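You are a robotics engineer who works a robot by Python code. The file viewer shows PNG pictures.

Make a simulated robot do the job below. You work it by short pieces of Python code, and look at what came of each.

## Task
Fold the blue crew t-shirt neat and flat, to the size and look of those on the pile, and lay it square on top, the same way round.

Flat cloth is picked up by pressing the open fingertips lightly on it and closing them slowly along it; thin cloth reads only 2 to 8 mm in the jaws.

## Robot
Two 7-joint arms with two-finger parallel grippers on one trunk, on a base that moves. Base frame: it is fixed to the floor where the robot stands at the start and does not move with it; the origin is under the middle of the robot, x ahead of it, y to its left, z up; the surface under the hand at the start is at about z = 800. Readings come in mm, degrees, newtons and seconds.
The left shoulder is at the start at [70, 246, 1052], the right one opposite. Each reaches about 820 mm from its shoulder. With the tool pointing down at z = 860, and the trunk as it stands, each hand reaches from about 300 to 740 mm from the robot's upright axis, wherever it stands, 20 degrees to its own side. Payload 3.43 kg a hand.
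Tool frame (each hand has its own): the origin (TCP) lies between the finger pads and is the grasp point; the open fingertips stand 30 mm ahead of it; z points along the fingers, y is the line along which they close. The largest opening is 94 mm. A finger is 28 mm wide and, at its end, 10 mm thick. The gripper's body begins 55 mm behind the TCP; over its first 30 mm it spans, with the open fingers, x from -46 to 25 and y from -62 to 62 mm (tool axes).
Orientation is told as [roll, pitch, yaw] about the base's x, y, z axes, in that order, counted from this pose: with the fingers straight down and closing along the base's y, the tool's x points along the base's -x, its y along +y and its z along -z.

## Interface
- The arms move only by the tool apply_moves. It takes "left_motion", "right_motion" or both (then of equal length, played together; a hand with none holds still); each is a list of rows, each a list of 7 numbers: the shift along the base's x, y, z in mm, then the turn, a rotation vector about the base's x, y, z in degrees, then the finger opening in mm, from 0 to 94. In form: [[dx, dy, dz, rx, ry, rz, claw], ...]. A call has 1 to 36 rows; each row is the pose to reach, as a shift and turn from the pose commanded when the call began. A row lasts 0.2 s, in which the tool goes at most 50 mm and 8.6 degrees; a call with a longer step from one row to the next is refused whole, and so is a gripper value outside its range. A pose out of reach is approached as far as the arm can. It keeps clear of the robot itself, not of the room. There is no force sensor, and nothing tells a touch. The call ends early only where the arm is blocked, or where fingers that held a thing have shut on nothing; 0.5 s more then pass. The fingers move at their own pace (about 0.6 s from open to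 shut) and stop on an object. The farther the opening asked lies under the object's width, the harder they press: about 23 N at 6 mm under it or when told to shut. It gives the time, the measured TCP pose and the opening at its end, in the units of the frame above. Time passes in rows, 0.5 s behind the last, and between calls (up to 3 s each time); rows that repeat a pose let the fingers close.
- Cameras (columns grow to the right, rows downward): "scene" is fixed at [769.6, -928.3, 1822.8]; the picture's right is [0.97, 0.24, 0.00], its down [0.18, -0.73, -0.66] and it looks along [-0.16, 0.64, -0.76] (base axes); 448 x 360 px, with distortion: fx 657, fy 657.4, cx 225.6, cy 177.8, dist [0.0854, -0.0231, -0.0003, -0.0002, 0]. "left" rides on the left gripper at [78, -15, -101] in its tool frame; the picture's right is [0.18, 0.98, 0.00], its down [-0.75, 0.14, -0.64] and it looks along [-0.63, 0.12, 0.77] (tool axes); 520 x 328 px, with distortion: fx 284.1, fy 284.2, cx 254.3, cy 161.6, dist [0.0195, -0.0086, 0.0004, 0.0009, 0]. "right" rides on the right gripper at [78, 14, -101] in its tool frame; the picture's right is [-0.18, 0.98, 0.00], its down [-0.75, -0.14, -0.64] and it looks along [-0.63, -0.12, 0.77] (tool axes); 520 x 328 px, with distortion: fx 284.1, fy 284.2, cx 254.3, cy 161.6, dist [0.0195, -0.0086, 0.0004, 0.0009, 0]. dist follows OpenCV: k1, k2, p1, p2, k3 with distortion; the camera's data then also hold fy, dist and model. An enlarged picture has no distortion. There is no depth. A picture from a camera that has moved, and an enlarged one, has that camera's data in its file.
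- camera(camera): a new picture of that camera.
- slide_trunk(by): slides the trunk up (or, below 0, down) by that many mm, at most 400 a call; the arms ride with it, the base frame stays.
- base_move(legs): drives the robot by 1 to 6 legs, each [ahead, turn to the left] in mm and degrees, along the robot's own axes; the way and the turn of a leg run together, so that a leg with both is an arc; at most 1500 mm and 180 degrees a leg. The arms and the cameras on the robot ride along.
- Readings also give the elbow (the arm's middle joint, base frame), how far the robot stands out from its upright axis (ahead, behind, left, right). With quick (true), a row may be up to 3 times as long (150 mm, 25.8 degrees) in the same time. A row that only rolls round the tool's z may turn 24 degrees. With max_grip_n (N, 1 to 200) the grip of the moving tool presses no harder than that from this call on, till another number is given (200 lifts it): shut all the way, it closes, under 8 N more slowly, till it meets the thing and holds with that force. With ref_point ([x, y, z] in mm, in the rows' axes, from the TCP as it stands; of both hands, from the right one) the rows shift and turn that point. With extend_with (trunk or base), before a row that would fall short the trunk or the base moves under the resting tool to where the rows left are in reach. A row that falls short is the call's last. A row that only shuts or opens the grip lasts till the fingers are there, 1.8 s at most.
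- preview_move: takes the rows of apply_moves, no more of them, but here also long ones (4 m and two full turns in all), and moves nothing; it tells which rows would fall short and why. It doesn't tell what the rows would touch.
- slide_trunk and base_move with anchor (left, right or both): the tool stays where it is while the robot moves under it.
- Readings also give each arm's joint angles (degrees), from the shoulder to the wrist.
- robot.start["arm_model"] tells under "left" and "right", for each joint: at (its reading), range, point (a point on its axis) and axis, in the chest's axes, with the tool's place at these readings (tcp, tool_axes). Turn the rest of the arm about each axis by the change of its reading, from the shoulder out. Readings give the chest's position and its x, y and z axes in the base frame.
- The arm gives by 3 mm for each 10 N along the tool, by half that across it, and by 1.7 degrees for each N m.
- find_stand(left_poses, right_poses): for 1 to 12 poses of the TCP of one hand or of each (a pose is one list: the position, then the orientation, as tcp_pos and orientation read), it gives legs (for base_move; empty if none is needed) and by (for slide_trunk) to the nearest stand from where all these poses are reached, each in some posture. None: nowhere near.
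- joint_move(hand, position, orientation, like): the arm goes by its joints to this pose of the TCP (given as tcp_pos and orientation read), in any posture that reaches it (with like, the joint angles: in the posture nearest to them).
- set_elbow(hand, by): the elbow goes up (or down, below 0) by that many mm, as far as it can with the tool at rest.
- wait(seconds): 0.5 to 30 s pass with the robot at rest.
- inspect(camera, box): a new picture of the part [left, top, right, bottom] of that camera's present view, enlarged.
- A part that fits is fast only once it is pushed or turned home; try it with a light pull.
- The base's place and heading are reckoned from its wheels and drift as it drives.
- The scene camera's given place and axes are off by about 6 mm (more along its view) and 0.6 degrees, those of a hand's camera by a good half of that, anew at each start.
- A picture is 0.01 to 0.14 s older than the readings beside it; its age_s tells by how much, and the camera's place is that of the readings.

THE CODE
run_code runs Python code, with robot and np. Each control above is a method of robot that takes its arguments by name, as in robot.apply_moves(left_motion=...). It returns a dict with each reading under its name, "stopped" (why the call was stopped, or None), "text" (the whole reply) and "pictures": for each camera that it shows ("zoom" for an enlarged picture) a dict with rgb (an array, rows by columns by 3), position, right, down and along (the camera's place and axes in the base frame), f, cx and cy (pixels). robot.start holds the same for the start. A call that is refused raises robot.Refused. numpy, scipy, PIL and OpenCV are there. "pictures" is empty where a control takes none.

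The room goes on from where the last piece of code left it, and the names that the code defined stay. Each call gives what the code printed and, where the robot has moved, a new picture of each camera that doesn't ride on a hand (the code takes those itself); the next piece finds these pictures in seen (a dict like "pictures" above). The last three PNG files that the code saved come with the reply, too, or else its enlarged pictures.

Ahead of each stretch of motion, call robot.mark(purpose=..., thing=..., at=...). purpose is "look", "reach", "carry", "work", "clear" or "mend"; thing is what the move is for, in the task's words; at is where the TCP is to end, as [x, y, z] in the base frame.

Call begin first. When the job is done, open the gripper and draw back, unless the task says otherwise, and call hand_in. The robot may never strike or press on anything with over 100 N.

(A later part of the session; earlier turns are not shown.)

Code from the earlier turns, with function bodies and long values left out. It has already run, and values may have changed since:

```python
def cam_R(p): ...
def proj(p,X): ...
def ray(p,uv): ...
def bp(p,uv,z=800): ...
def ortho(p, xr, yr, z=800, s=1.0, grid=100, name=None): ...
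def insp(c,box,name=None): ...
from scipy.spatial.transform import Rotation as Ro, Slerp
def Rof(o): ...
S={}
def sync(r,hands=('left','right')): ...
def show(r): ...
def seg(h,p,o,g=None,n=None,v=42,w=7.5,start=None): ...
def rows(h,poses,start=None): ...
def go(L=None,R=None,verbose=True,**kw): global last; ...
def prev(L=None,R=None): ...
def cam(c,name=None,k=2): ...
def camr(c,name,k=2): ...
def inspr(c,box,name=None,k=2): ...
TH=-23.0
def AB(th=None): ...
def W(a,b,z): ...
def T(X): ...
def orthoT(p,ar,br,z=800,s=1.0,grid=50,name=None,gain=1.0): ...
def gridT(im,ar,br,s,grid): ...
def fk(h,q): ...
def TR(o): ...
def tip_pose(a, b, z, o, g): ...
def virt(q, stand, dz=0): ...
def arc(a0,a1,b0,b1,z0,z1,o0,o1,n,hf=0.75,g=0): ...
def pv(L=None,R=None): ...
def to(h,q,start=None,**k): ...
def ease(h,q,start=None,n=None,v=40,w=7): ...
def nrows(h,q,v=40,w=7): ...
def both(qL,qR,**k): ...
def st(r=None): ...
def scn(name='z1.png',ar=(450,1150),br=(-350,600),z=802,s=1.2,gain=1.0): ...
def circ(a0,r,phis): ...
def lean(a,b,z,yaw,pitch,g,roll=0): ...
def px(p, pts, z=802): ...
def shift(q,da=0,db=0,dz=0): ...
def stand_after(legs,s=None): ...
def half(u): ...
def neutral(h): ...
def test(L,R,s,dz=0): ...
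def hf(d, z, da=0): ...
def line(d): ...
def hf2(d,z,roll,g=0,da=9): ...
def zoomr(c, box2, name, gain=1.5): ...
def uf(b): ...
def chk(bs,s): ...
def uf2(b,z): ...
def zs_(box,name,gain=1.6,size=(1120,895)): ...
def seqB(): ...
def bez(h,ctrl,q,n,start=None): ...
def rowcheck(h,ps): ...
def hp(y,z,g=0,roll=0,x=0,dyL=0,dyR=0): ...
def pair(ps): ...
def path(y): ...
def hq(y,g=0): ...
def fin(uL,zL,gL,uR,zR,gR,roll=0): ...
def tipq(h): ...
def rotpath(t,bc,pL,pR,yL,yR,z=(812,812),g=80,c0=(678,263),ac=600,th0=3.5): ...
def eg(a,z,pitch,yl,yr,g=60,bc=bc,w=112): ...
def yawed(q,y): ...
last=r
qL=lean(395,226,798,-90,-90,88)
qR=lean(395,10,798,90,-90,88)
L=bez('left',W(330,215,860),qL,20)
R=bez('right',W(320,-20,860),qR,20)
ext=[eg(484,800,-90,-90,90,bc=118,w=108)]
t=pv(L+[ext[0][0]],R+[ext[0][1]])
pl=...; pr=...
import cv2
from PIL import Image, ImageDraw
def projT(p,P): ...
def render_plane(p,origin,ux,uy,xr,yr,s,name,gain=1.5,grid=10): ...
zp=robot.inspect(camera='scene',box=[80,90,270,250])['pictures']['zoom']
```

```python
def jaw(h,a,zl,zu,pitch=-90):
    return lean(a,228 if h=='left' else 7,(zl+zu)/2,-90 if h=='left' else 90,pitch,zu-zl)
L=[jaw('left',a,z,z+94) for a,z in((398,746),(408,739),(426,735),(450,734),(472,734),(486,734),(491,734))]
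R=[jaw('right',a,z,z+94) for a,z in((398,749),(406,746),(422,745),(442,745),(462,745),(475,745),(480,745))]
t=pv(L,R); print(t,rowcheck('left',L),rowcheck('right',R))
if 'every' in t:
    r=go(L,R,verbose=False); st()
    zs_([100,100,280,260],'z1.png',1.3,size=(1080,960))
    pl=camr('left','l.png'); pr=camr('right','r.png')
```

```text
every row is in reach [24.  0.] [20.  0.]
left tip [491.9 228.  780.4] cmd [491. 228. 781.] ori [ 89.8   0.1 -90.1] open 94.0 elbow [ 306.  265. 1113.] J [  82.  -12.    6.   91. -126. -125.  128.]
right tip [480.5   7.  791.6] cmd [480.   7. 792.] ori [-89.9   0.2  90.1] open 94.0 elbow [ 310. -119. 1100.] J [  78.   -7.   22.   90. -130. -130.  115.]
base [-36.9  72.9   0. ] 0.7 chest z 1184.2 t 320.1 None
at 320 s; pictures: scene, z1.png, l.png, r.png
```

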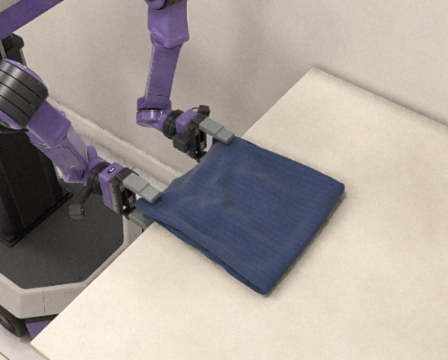

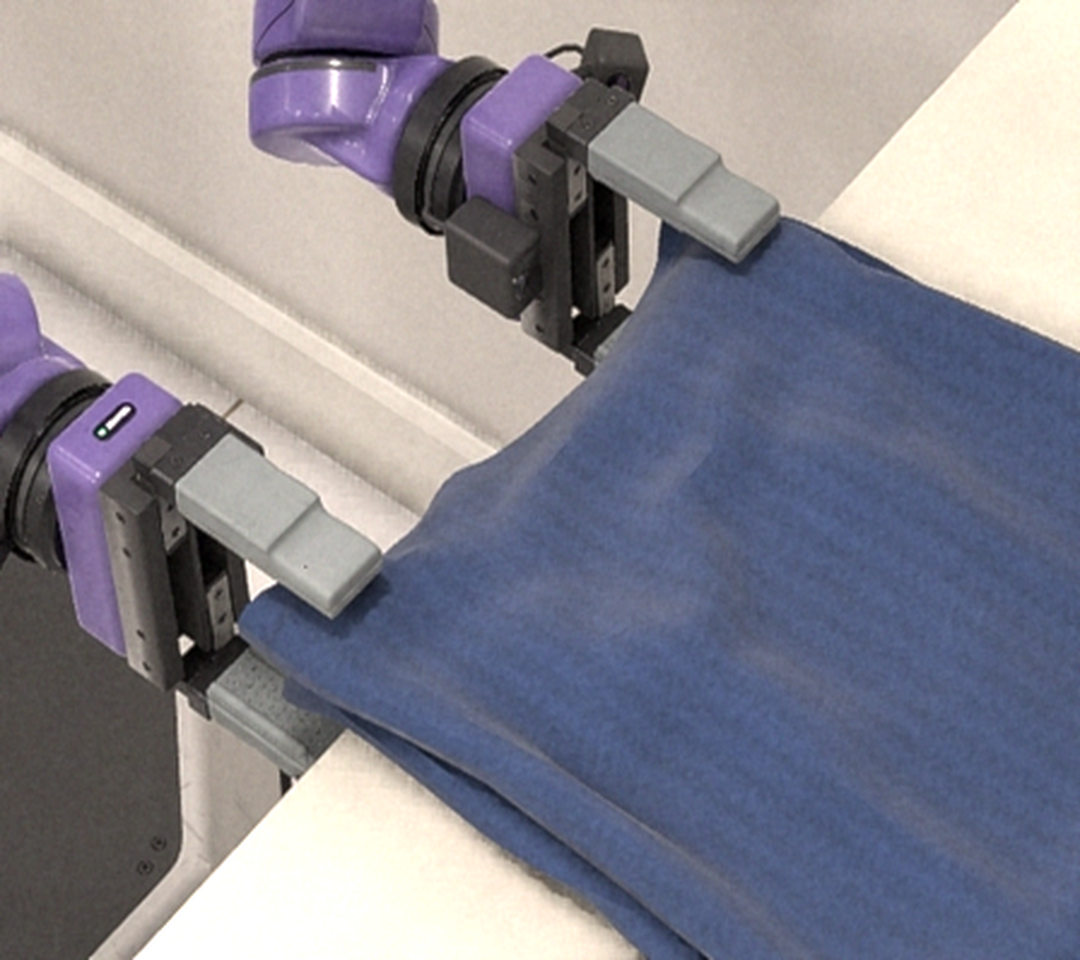

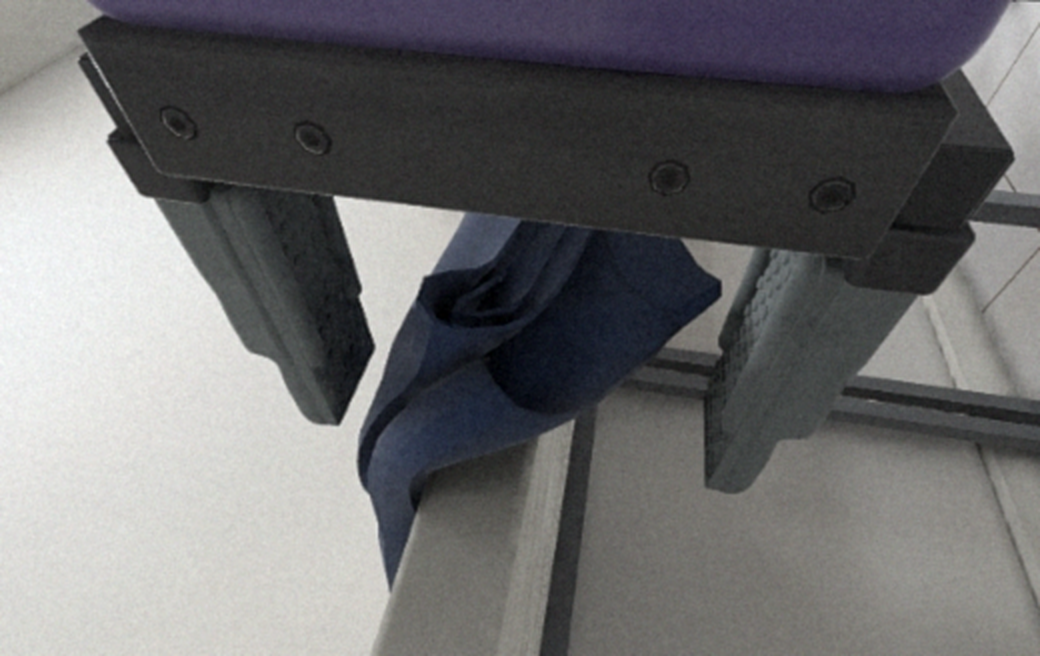

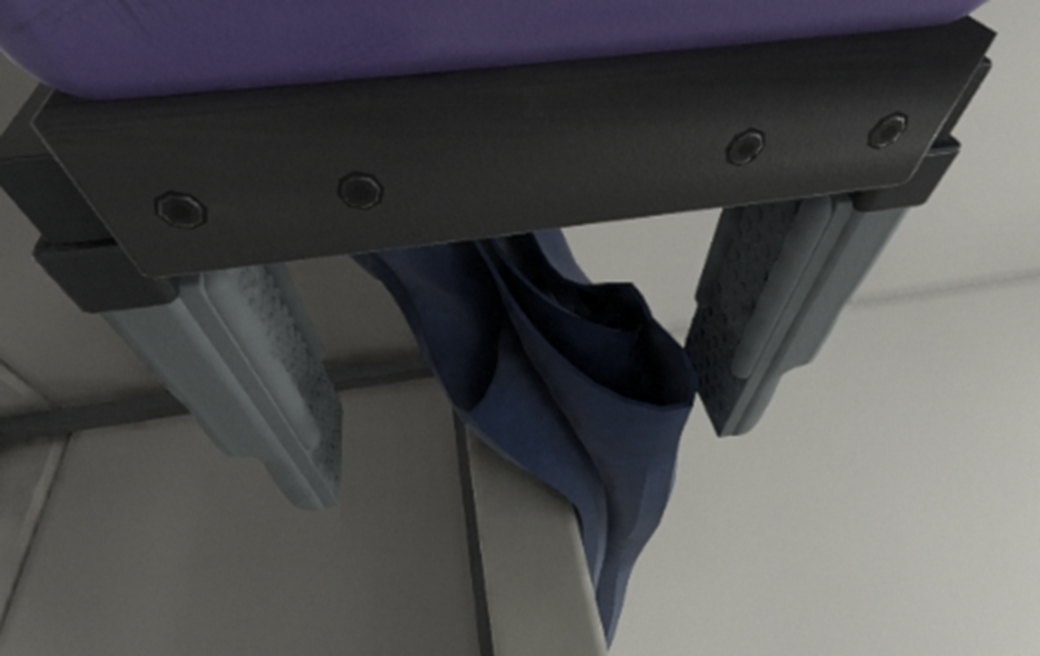

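```python
def ray(p,pt):
    c=T(np.array(p['position'],float)); q=px(p,[pt],z=c[2]+ (50 if False else 0)+1e-3) if False else None
    uv=np.array([519.5-(pt[0]+0.5)/2,327.5-(pt[1]+0.5)/2])
    K=np.array([[p['f'],0,p['cx']],[0,p.get('fy',p['f']),p['cy']],[0,0,1]])
    n=cv2.undistortPoints(uv.reshape(1,1,2),K,np.array(p['dist'],float) if 'dist' in p else None).ravel()
    d=n[0]*np.array(p['right'])+n[1]*np.array(p['down'])+np.array(p['along'])
    d=Ro.from_euler('z',-TH,degrees=True).apply(d); return c,d/np.linalg.norm(d)
def tri(rays):
    A=sum(np.eye(3)-np.outer(d,d) for c,d in rays); b=sum((np.eye(3)-np.outer(d,d))@c for c,d in rays)
    x=np.linalg.solve(A,b); return x.round(1),round(max(np.linalg.norm(np.cross(x-c,d)) for c,d in rays),1)
def old(p,pt,dl):
    c,d=ray(p,pt); return c-np.array(dl),d
dl=np.array([491.9,228,780.4])-[395.1,226.1,797.2]; dr=np.array([480.5,7,791.6])-[395.7,10,797.3]
for nm,a_,b_ in (('L shoulder',(590,600),(572,416)),('L collar tip',(697,485),(720,290)),('L hem',(513,515),(420,295))):
    print(nm,tri([old(pl,a_,dl),ray(pl,b_)]))
for nm,a_,b_ in (('R shoulder',(473,568),(462,412)),('R hem top',(585,462),(632,284)),('R hem side',(615,570),(690,405))):
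    print(nm,tri([old(pr,a_,dr),ray(pr,b_)]))
```

```text
L shoulder (array([449.2, 252.5, 771.2]), np.float64(2.6))
L collar tip (array([459.2, 204.4, 739. ]), np.float64(0.2))
L hem (array([441.8, 234.5, 801.3]), np.float64(0.1))
R shoulder (array([449. ,  -7.6, 774.8]), np.float64(0.5))
R hem top (array([448.3,  20.5, 818.5]), np.float64(0.2))
R hem side (array([442.3, -18.3, 817.4]), np.float64(0.0))
at 320 s; pictures: none, as the robot has not moved
```

```python
L=[jaw('left',*x) for x in((491,742,830),(487,752,830),(480,761,829),(476,770,828),(475,780,826),(475,789,823),(475,796,819),(475,800,814))]
R=[jaw('right',*x) for x in((481,753,839),(481,762,839),(479,770,838),(477,778,835),(476,786,831),(476,792,826),(476,797,820),(476,800,814))]
L+=[dict(L[-1],g=0)]*3; R+=[dict(R[-1],g=0)]*3
t=pv(L,R); print(t,rowcheck('left',L),rowcheck('right',R))
if 'every' in t:
    r=go(L,R,verbose=False); st()
    zs_([100,100,280,260],'z1.png',1.3,size=(1080,960))
    pl=camr('left','l.png'); pr=camr('right','r.png')
```

```text
every row is in reach [8.1 0. ] [4.5 0. ]
left tip [476.2 228.2 806.8] cmd [475. 228. 807.] ori [ 89.9  -0.1 -90. ] open 11.0 elbow [ 311.  272. 1136.] J [  86.  -10.    8.  100. -123. -132.  131.]
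right tip [477.    7.1 807. ] cmd [476.   7. 807.] ori [-90.   -0.2  90.1] open 9.3 elbow [ 314. -124. 1111.] J [  81.   -6.   23.   94. -129. -132.  116.]
base [-36.9  72.9   0. ] 0.7 chest z 1184.2 t 323.0 None
at 323 s; pictures: scene, z1.png, l.png, r.png
```

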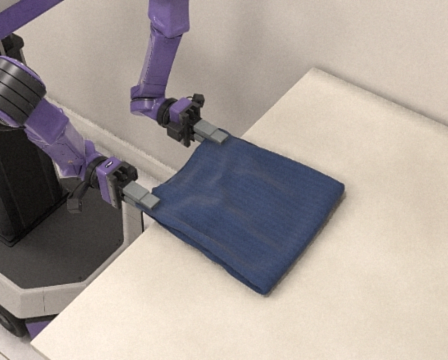

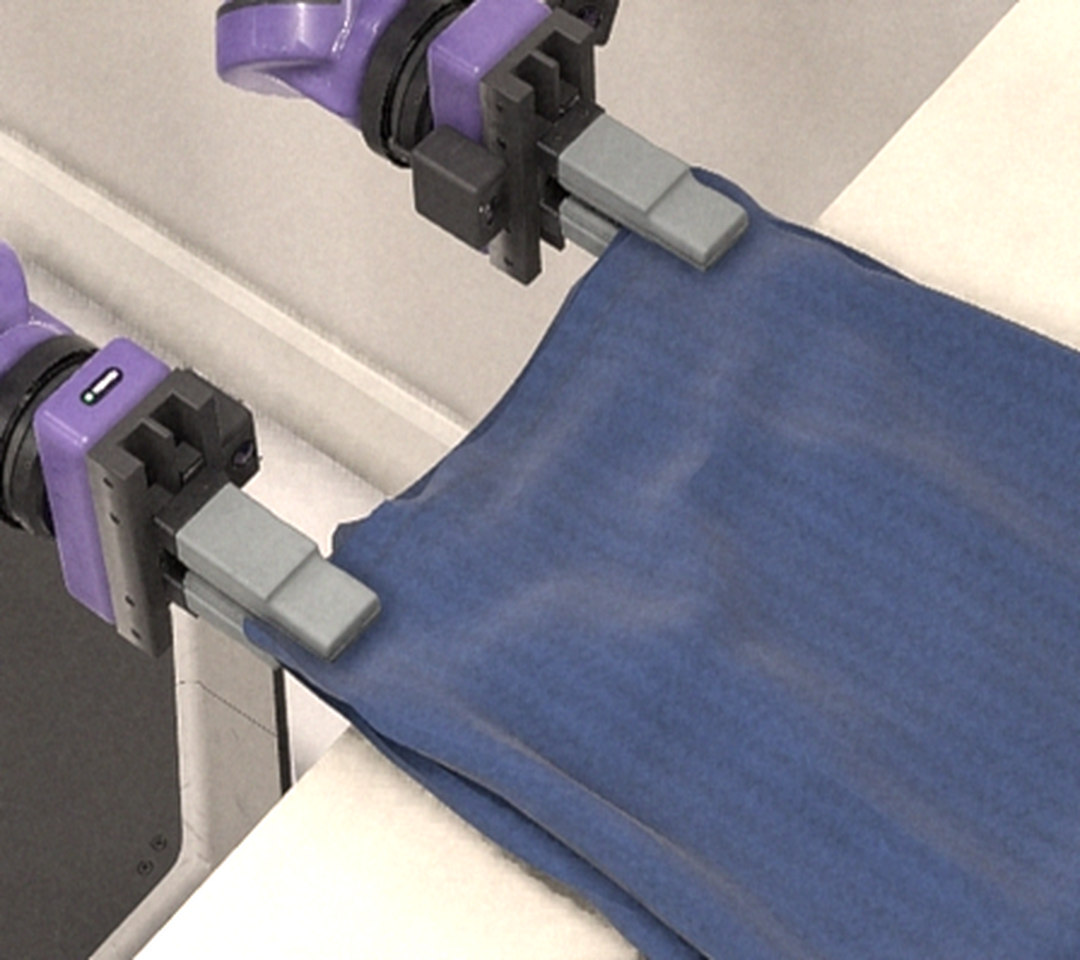

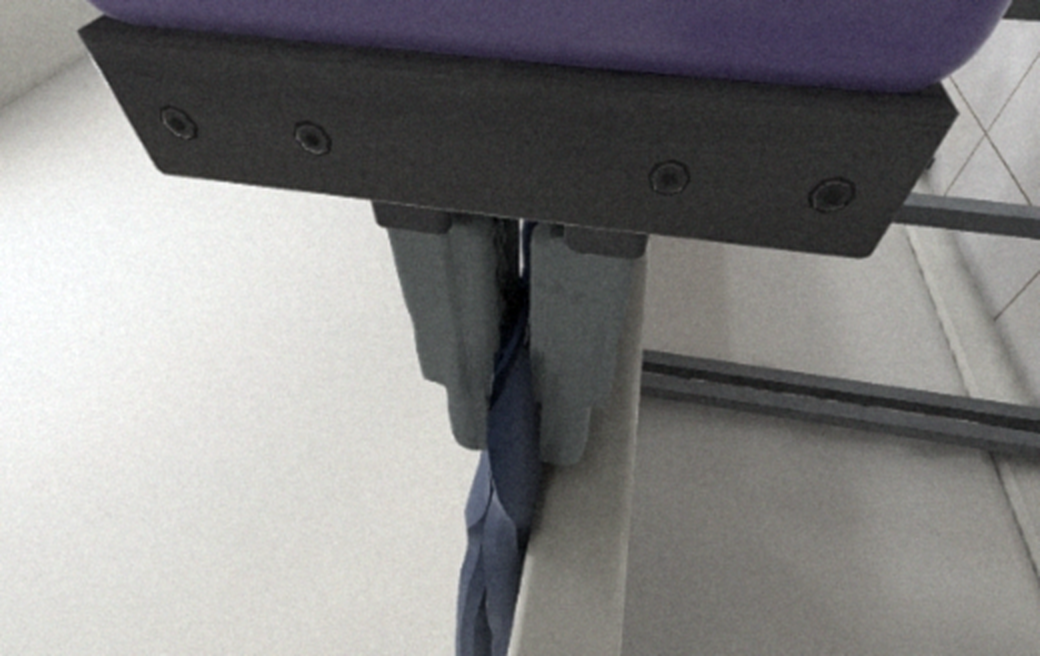

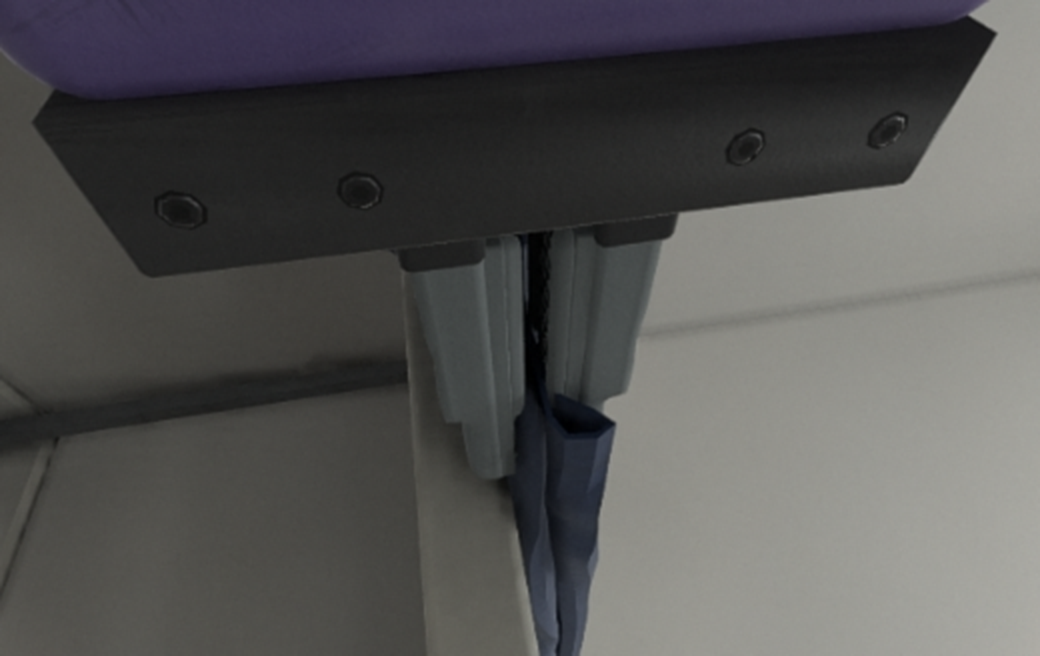

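```python
HW=110.5
def hold(a,b,z,pitch,g=0,rot=0,dw=0):
    # both fingertip poses; (a,b) midpoint, rot = turn of the pair about z
    Rz=Ro.from_euler('z',rot,degrees=True); out=[]
    for sg,yaw in((1,-90),(-1,90)):
        q=lean(0,sg*(HW+dw),0,yaw,pitch,g)
        out.append(dict(p=Rz.apply(q['p'])+W(a,b,z),R=Rz*q['R'],g=g))
    return tuple(out)
lift=[(476,812,-88),(477,824,-82),(481,843,-74),(488,868,-66),(497,898,-58),(507,930,-50),(517,964,-42),(526,998,-35),(533,1032,-28),(538,1066,-22),(541,1098,-17),(542,1126,-13),(542,1150,-10),(542,1168,-8),(542,1178,-7)]
L,R=pair([hold(a,117.5,z,p_) for a,z,p_ in lift])
print(pv(L,R),rowcheck('left',L),rowcheck('right',R))
lay=[(830,1175,-5),(835,1135,-5),(900,1090,0),(1000,990,0),(1100,870,0),(1165,875,-30)]
for s in ((440,-620,0),(480,-630,0),(480,-630,12),(520,-630,12),(440,-610,12),(460,-640,20)):
    for dz in (0,70):
        L,R=pair([hold(a,-512+(a-995)*0.047,z,p_,rot=2.7) for a,z,p_ in lay])
        print(s,dz,test(L,R,s,dz))
```

```text
every row is in reach [39.2  8. ] [39.2  8. ]
(440, -620, 0) 0 r 6, 7 the arm is stretched 35.0
(440, -620, 0) 70 r 6, 7 the arm is stretched 50.0
(480, -630, 0) 0 ok
(480, -630, 0) 70 r 6 the arm is stretched 9.0
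(480, -630, 12) 0 ok
(480, -630, 12) 70 ok
(520, -630, 12) 0 ok
(520, -630, 12) 70 ok
(440, -610, 12) 0 l 6, 7 the arm is stretched 29.0
(440, -610, 12) 70 l 6, 7 the arm is stretched 44.0
(460, -640, 20) 0 l 6, 7 the arm is stretched 49.0
(460, -640, 20) 70 l 6, 7 the arm is stretched 63.0
at 323 s; pictures: scene
```

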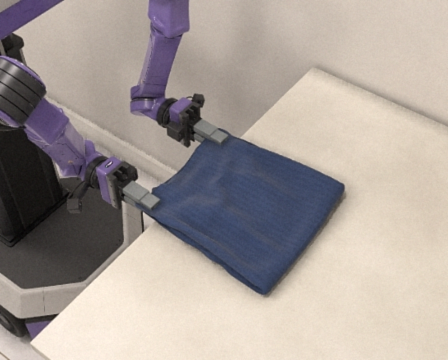

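```python
L,R=pair([hold(a,117.5,z,p_) for a,z,p_ in lift])
t=pv(L,R); print(t)
if 'every' in t:
    robot.mark(purpose='carry',thing='folded blue t-shirt',at=W(830,-410,1200).tolist())
    r=go(L,R,verbose=False); st()
    zs_([100,20,340,270],'z1.png',1.4,size=(960,1000))
    pl=camr('left','l.png'); pr=camr('right','r.png')
```

```text
every row is in reach
left tip [ 543.   227.5 1177.4] cmd [ 542.  228. 1178.] ori [  7.2  -0.  -90. ] open 11.0 elbow [ 216.  380. 1401.] J [144.  14.  39.  73.  -7. -94. -32.]
right tip [ 543.     7.1 1177.2] cmd [ 542.    7. 1178.] ori [-7.1  0.  90.2] open 9.0 elbow [ 250. -198. 1380.] J [ 136.   11.   52.   67.  -13. -100.  -18.]
base [-36.9  72.9   0. ] 0.7 chest z 1184.5 t 327.8 None
at 330 s; pictures: scene, z1.png, l.png, r.png
```

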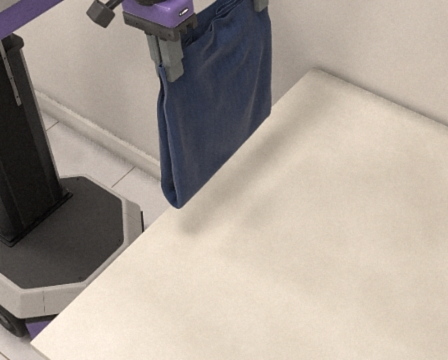

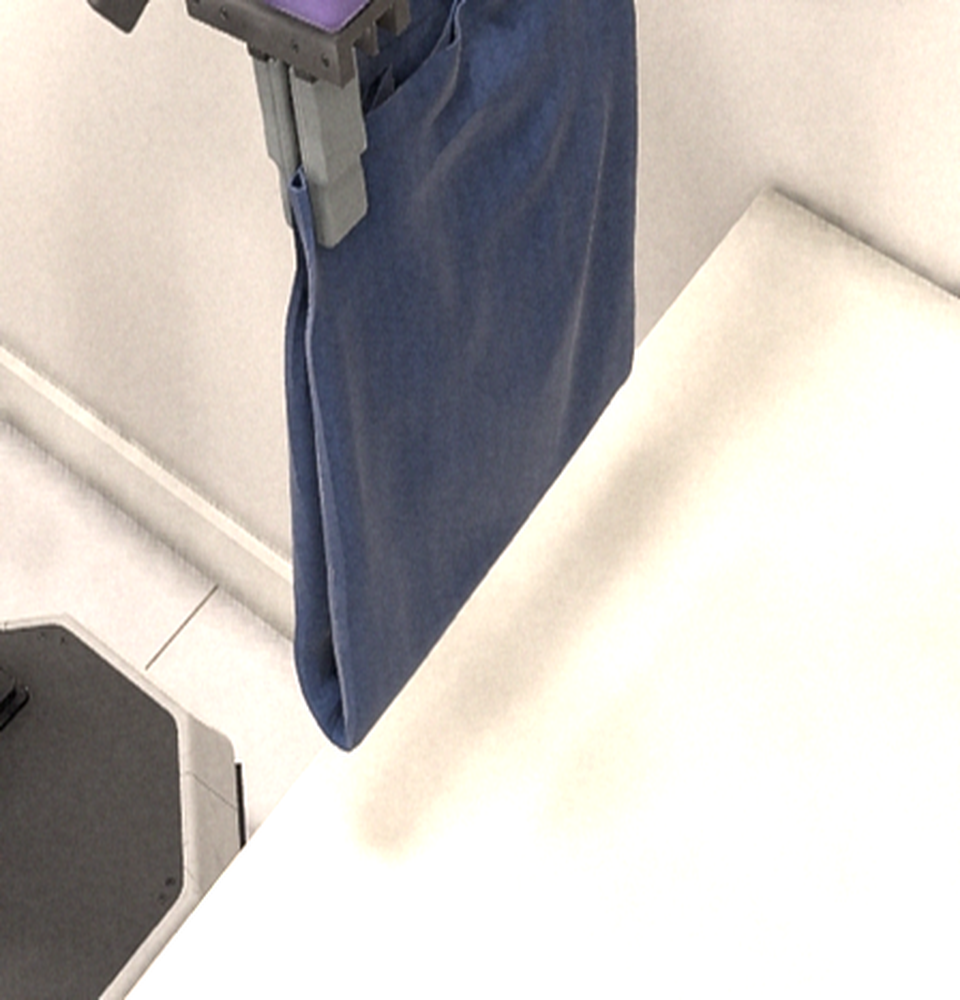

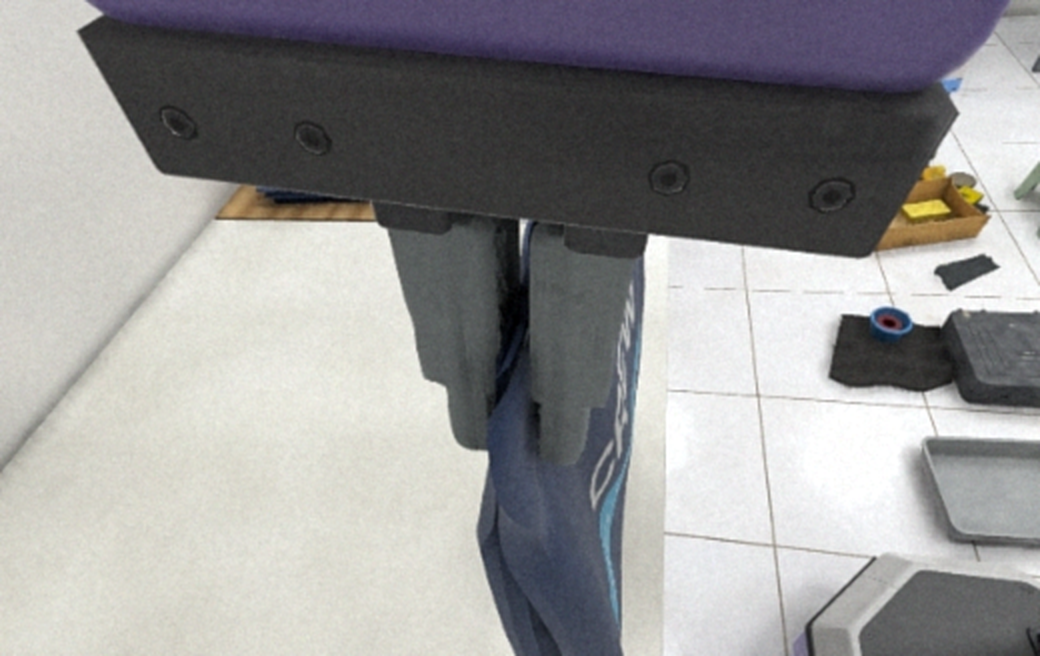

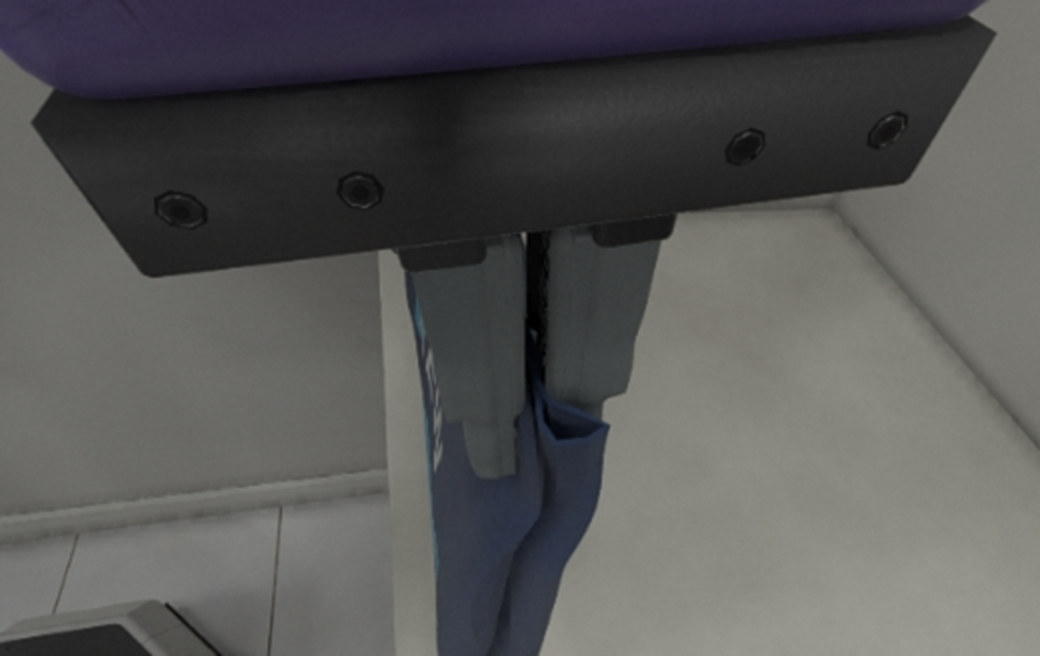

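```python
orthoT(pl,(-900,900),(-2600,200),z=0,s=0.45,grid=100,name='l.png',gain=1.0)
print(px(pl,[(922,438),(948,540),(1038,440),(830,378),(842,316),(945,330),(970,400),(940,385),(878,250),(985,235),(935,268)],0))
print(px(pl,[(878,556),(806,628),(900,556),(1038,578)],200))
print(px(pl,[(668,240),(664,650),(217,219),(372,221)],800))
zoomr('left',[660,130,1040,656],'z1.png',gain=1.0)
print({k:v for k,v in last.items() if 'stand' in k or 'out' in k})
```

```text
Traceback (most recent call last):
  File "code119", line 3, in <module>
    print(px(pl,[(922,438),(948,540),(1038,440),(830,378),(842,316),(945,330),(970,400),(940,385),(878,250),(985,235),(935,268)],0))
          ~~^^^^^^^^^^^^^^^^^^^^^^^^^^^^^^^^^^^^^^^^^^^^^^^^^^^^^^^^^^^^^^^^^^^^^^^^^^^^^^^^^^^^^^^^^^^^^^^^^^^^^^^^^^^^^^^^^^^^^^^
  File "code35", line 6, in px
    return T(bp(p,uv,z)).round(1)
             ~~^^^^^^^^
  File "code2", line 26, in bp
    D=ray(p,uv); o=np.array(p['position'],float)
  File "code115", line 6, in ray
    n=cv2.undistortPoints(uv.reshape(1,1,2),K,np.array(p['dist'],float) if 'dist' in p else None).ravel()
                          ~~~~~~~~~~^^^^^^^
ValueError: cannot reshape array of size 4 into shape (1,1,2)
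at 330 s; pictures: l.png
```

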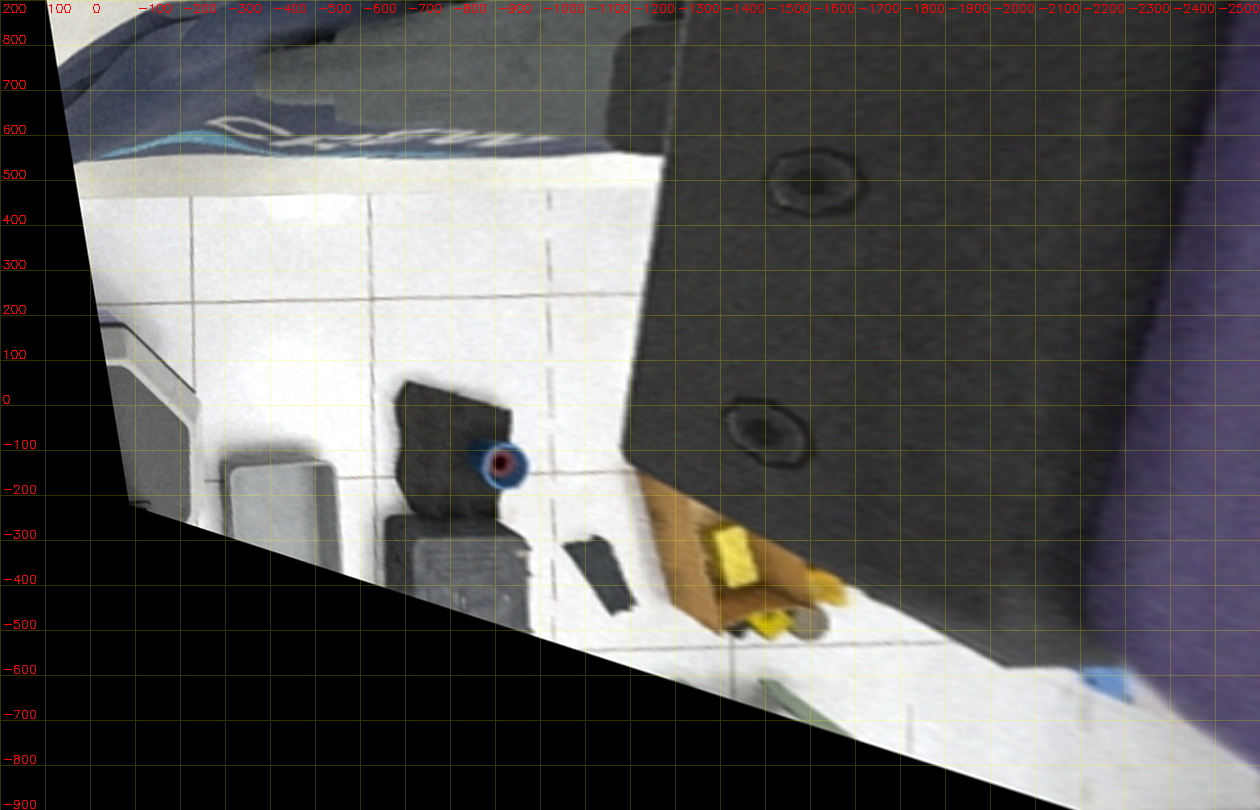

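```python
ray2=ray
def ray(p,uv):
    uv=np.array(uv,float).reshape(-1,1,2)
    K=np.array([[p['f'],0,p['cx']],[0,p.get('fy',p['f']),p['cy']],[0,0,1]])
    n=cv2.undistortPoints(uv,K,np.array(p['dist'],float) if 'dist' in p else None).reshape(-1,2)
    return n[:,:1]*np.array(p['right'])+n[:,1:]*np.array(p['down'])+np.array(p['along'])
print(last['text'])
print(px(pl,[(922,438),(948,540),(1038,440),(830,378),(842,316),(945,330),(970,400),(940,385),(878,250),(985,235),(935,268)],0))
print(px(pl,[(668,240),(664,650),(217,219),(372,221)],800))
zoomr('left',[660,230,1040,656],'z1.png',gain=1.0)
zs_([0,150,180,360],'z2.png',1.4,size=(900,1050))
```

```text
time: 327.8
left_tcp_pos: [585.3, -1.3, 1207.2]
left_orientation: [7.2, 0.0, -113.0]
left_opening: 11.0
left_joint angles: [143.7, 14.5, 38.7, 72.7, -7.3, -94.1, -31.7]
left_elbow: [347.0, 265.0, 1401.0]
right_tcp_pos: [499.2, -204.2, 1207.0]
right_orientation: [-7.1, 0.0, 67.2]
right_opening: 9.0
right_joint angles: [136.0, 10.7, 52.2, 67.2, -12.8, -100.5, -18.1]
right_elbow: [153.0, -280.0, 1380.0]
left joints allow a turn about the tool's z of: [200.0, -210.0]
right joints allow a turn about the tool's z of: [210.0, -200.0]
trunk travel left (down, up): [-764.0, 76.0]
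robot x, y, heading: [-5.5, 81.5, -22.3]
stands out: [620.0, 270.0, 380.0, 360.0]
chest position: [-4.8, 83.9, 1184.5]
chest axes: [[0.9257, -0.3782, -0.0002], [0.3782, 0.9257, 0.0001], [0.0002, -0.0002, 1.0]]
[[ -128.   -538.7     0. ]
 [ -121.3  -290.      0. ]
 [ -372.2  -561.8     0. ]
 [   51.6  -699.7     0. ]
 [  -10.8  -926.9     0. ]
 [ -262.3  -893.1     0. ]
 [ -260.9  -662.3     0. ]
 [ -205.   -702.5     0. ]
 [ -156.2 -1218.4     0. ]
 [ -469.8 -1301.3     0. ]
 [ -296.2 -1142.8     0. ]]
[[ 501.7 -294.2  800. ]
 [ 490.2  193.4  800. ]
 [1208.2 -316.5  800. ]
 [ 939.6 -320.7  800. ]]
at 332 s; pictures: z1.png, z2.png
```

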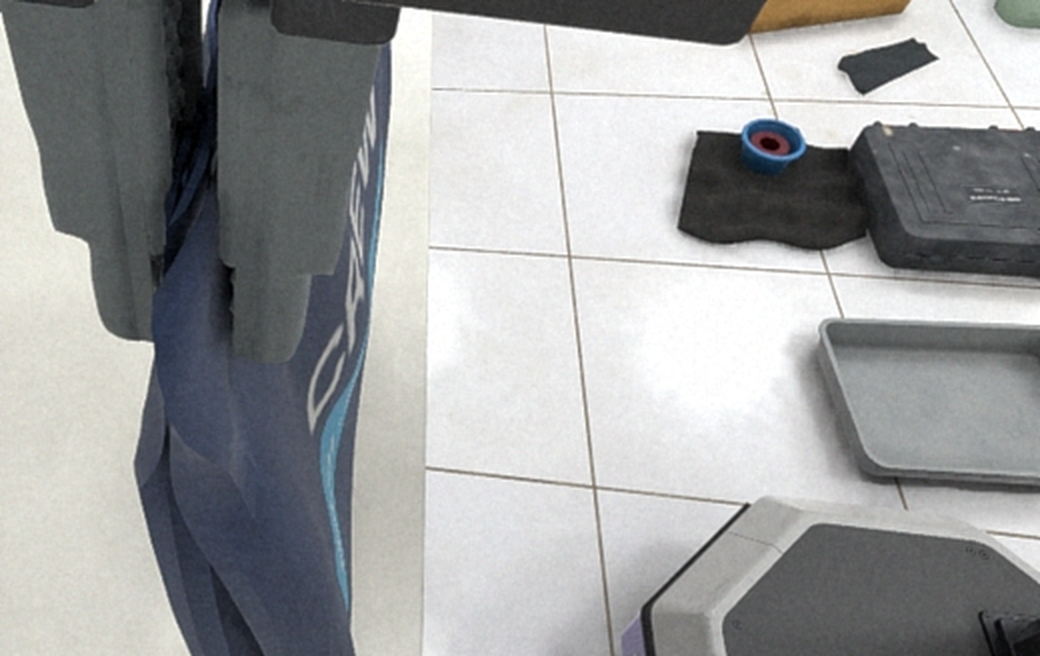

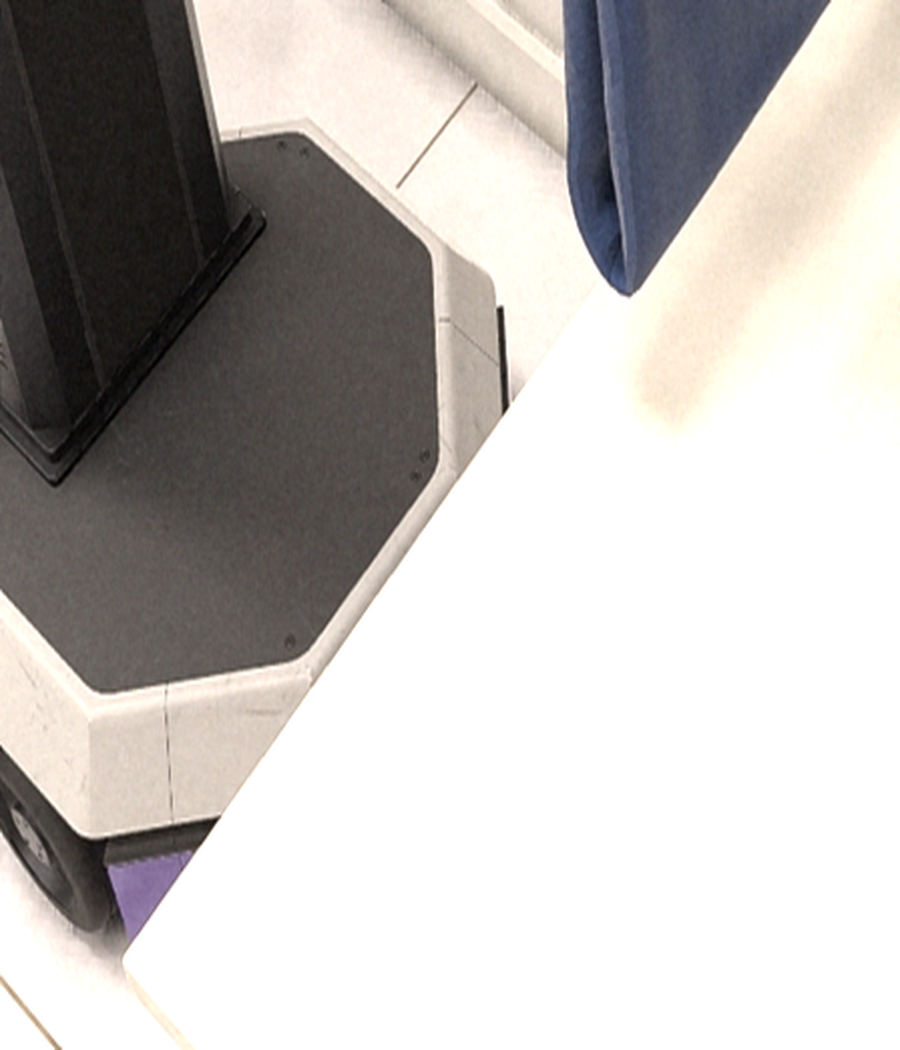

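```python
ps=pl if False else cam('scene')
pts=np.array([(305,133),(432,255),(440,462),(305,657),(100,692)])/5+[0,150]-0.5
for z in (250,300,350): print(z,(T(bp(ps,pts,z))[:,:2]-[-30,73]).round(0).tolist())
n=12; u=np.arange(1,n+1)/n; u=u-np.sin(2*np.pi*u)/(2*np.pi)*0.9
L,R=pair([hold(542+(313-542)*x,117.5+(147-117.5)*x,1178+7*x,-7+3*x,rot=-4*x) for x in u])
t=pv(L,R); print(t,rowcheck('left',L))
if 'every' in t:
    r=go(L,R,verbose=False); st(); print(r['stands out'])
    pl=camr('left','l.png')
    orthoT(pl,(-500,900),(-1400,200),z=0,s=0.7,grid=100,name='z1.png',gain=1.0)
```

```text
250 [[-137.0, 160.0], [-3.0, 136.0], [111.0, 28.0], [144.0, -111.0], [71.0, -192.0]]
300 [[-98.0, 135.0], [32.0, 112.0], [142.0, 7.0], [175.0, -127.0], [104.0, -206.0]]
350 [[-59.0, 110.0], [67.0, 87.0], [174.0, -14.0], [205.0, -144.0], [137.0, -220.0]]
every row is in reach [34.4  0.8]
time: 334.8
left_tcp_pos: [417.3, 97.0, 1213.0]
left_orientation: [4.8, 0.1, -116.6]
left_opening: 11.0
left_joint angles: [164.1, 43.3, 48.0, 117.2, -12.5, -101.4, -9.9]
left_elbow: [297.0, 424.0, 1396.0]
right_tcp_pos: [319.4, -99.7, 1212.7]
right_orientation: [-4.5, -0.1, 63.7]
right_opening: 9.0
right_joint angles: [156.0, 24.0, 61.3, 109.4, -8.4, -95.1, 7.9]
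right_elbow: [47.0, -304.0, 1429.0]
left joints allow a turn about the tool's z of: [220.0, -180.0]
right joints allow a turn about the tool's z of: [180.0, -250.0]
trunk travel left (down, up): [-764.0, 76.0]
robot x, y, heading: [-5.5, 81.5, -22.3]
stands out: [430.0, 270.0, 500.0, 410.0]
chest position: [-4.6, 82.9, 1183.8]
chest axes: [[0.9257, -0.3783, -0.0008], [0.3783, 0.9257, 0.001], [0.0004, -0.0012, 1.0]]
stopped in row 11 (left hand): the arm was blocked; the commanded pose is now the measured one
left tip [ 348.7  252.2 1183.1] cmd [ 348.7  252.2 1183.1] ori [  4.8   0.1 -93.6] open 11.0 elbow [ 108.  506. 1396.] J [ 164.   43.   48.  117.  -12. -101.  -10.]
right tip [ 335.3   32.9 1182.8] cmd [ 335.3   32.9 1182.8] ori [-4.5 -0.1 86.7] open 9.0 elbow [ 162. -261. 1429.] J [156.  24.  61. 109.  -8. -95.   8.]
base [-36.9  72.9   0. ] 0.7 chest z 1183.8 t 334.8 stopped in row 11 (left hand): the arm was blocked; the commanded pose is now the measured one
[430.0, 270.0, 500.0, 410.0]
at 335 s; pictures: scene, l.png, z1.png
```

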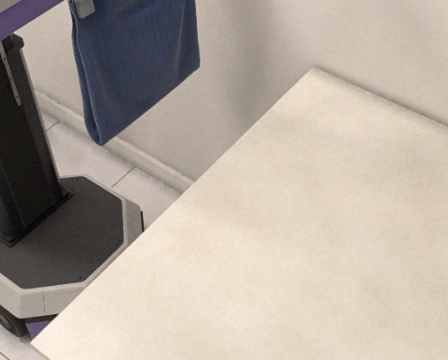

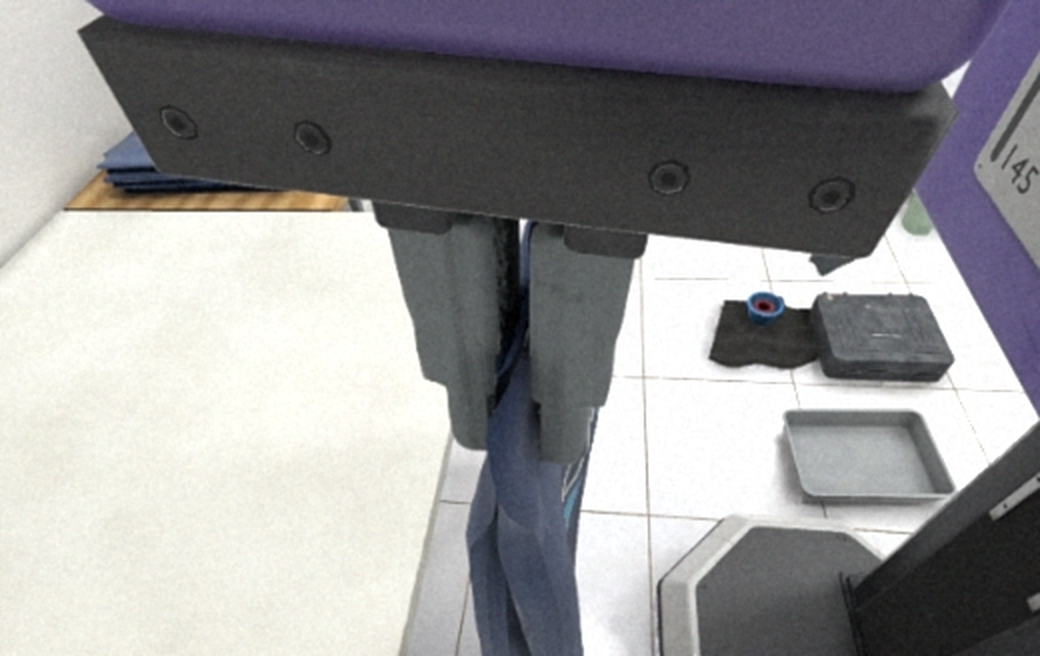

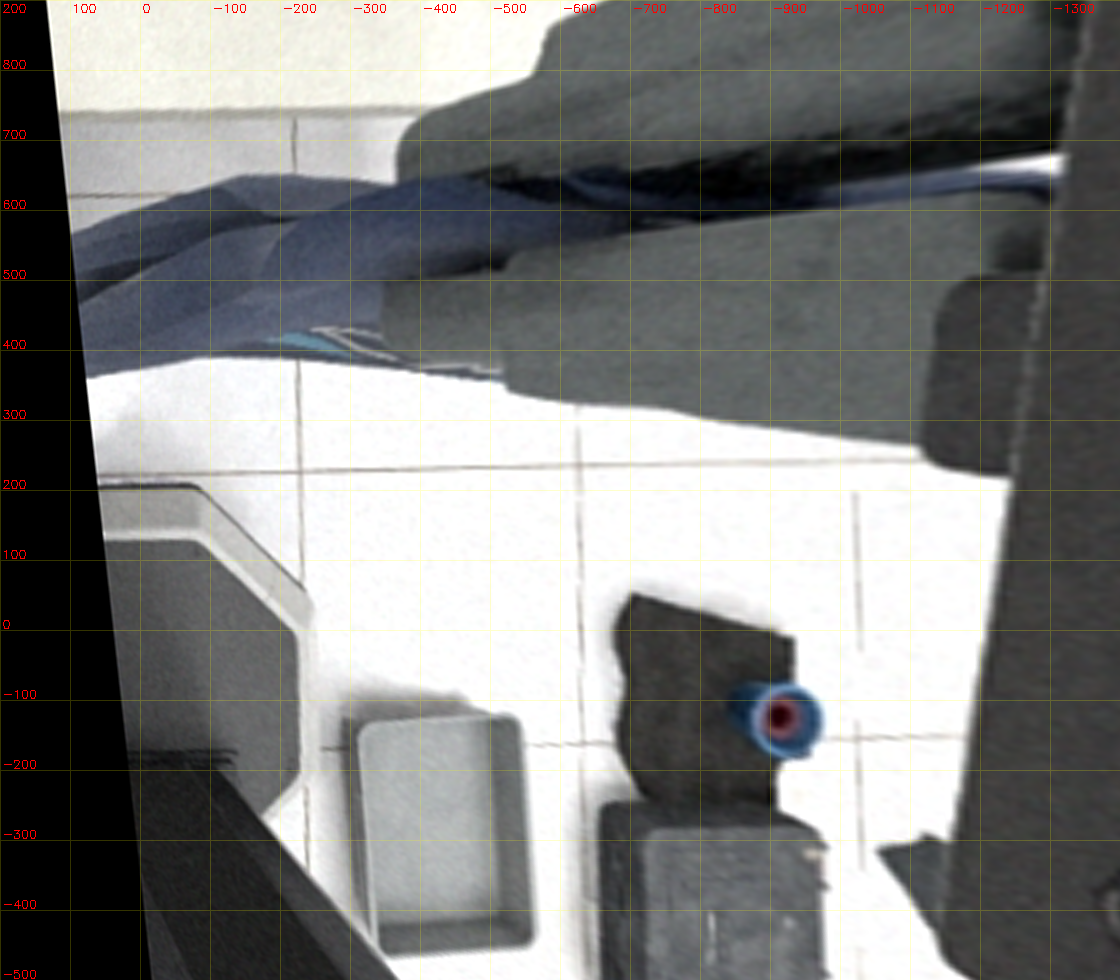

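```python
S['left']['g']=0; S['right']['g']=0
L,R=pair([hold(342+10*x,142.5-32*x,1183+2*x,-4.5,rot=-3.5) for x in (0.15,0.45,0.8,1.0)])
t=pv(L,R); print(t,rowcheck('left',L))
if 'every' in t:
    robot.mark(purpose='mend',thing='left elbow off the wall, folded blue t-shirt in hand',at=L[-1]['p'].tolist())
    r=go(L,R,verbose=False); st(); print(r['stands out'])
for z in (100,150,200,330): print(z,(px(pl,[(660,580),(722,520),(660,650),(690,592),(752,528),(842,530)],z)[:,:2]-[-36.9,72.9]).round(0).tolist())
print(stand_after([[246*np.pi/2,-90]]),stand_after([[246*np.pi/2,-89.5],[130,0]]))
```

```text
every row is in reach [11.8  0.3]
left tip [ 358.1  221.5 1184.5] cmd [ 358.7  220.8 1185. ] ori [  4.6  -0.1 -93.5] open 11.0 elbow [ 140.  492. 1394.] J [ 156.   40.   57.  113.  -13. -103.   -4.]
right tip [ 344.5    1.3 1185.1] cmd [3.453e+02 2.000e-01 1.185e+03] ori [-4.7  0.  86.7] open 9.0 elbow [ 165. -293. 1414.] J [154.  30.  62. 111. -11. -99.   9.]
base [-36.9  72.9   0. ] 0.7 chest z 1184.0 t 338.3 None
[440.0, 270.0, 490.0, 440.0]
100 [[249.0, -126.0], [117.0, -261.0], [252.0, -0.0], [192.0, -109.0], [57.0, -250.0], [-122.0, -262.0]]
150 [[254.0, -110.0], [127.0, -240.0], [257.0, 11.0], [199.0, -93.0], [70.0, -229.0], [-102.0, -241.0]]
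200 [[259.0, -94.0], [137.0, -218.0], [262.0, 21.0], [206.0, -78.0], [83.0, -208.0], [-82.0, -219.0]]
330 [[271.0, -53.0], [164.0, -163.0], [274.0, 49.0], [225.0, -39.0], [116.0, -153.0], [-29.0, -163.0]]
(np.float64(212.1), np.float64(-170.1), -89.3) (np.float64(216.2), np.float64(-299.3), -88.8)
at 339 s; pictures: scene
```

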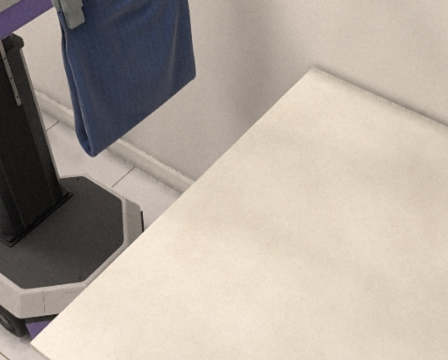

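```python
robot.mark(purpose='carry',thing='folded blue t-shirt',at=W(830,-410,1200).tolist())
r=robot.base_move(legs=[[382,-89.5],[110,0]]); last=r; print(r['stopped']); sync(r); S['left']['g']=0; S['right']['g']=0; st()
pl=camr('left','l.png'); pr=camr('right','r.png')
```

```text
None
left tip [ 367.6 -663.9 1185.4] cmd [ 367.6 -663.9 1185.4] ori [ 4.500e+00 -1.000e-01  1.777e+02] open 10.7 elbow [ 633. -441. 1394.] J [ 156.   40.   57.  113.  -13. -103.   -5.]
right tip [ 146.2 -655.5 1185.7] cmd [ 146.2 -655.5 1185.7] ori [-4.7  0.  -2.3] open 8.7 elbow [-151. -483. 1415.] J [154.  30.  62. 111. -11. -99.   9.]
base [ 212.3 -273.7    0. ] -87.8 chest z 1184.0 t 344.6 None
at 346 s; pictures: scene, l.png, r.png
```

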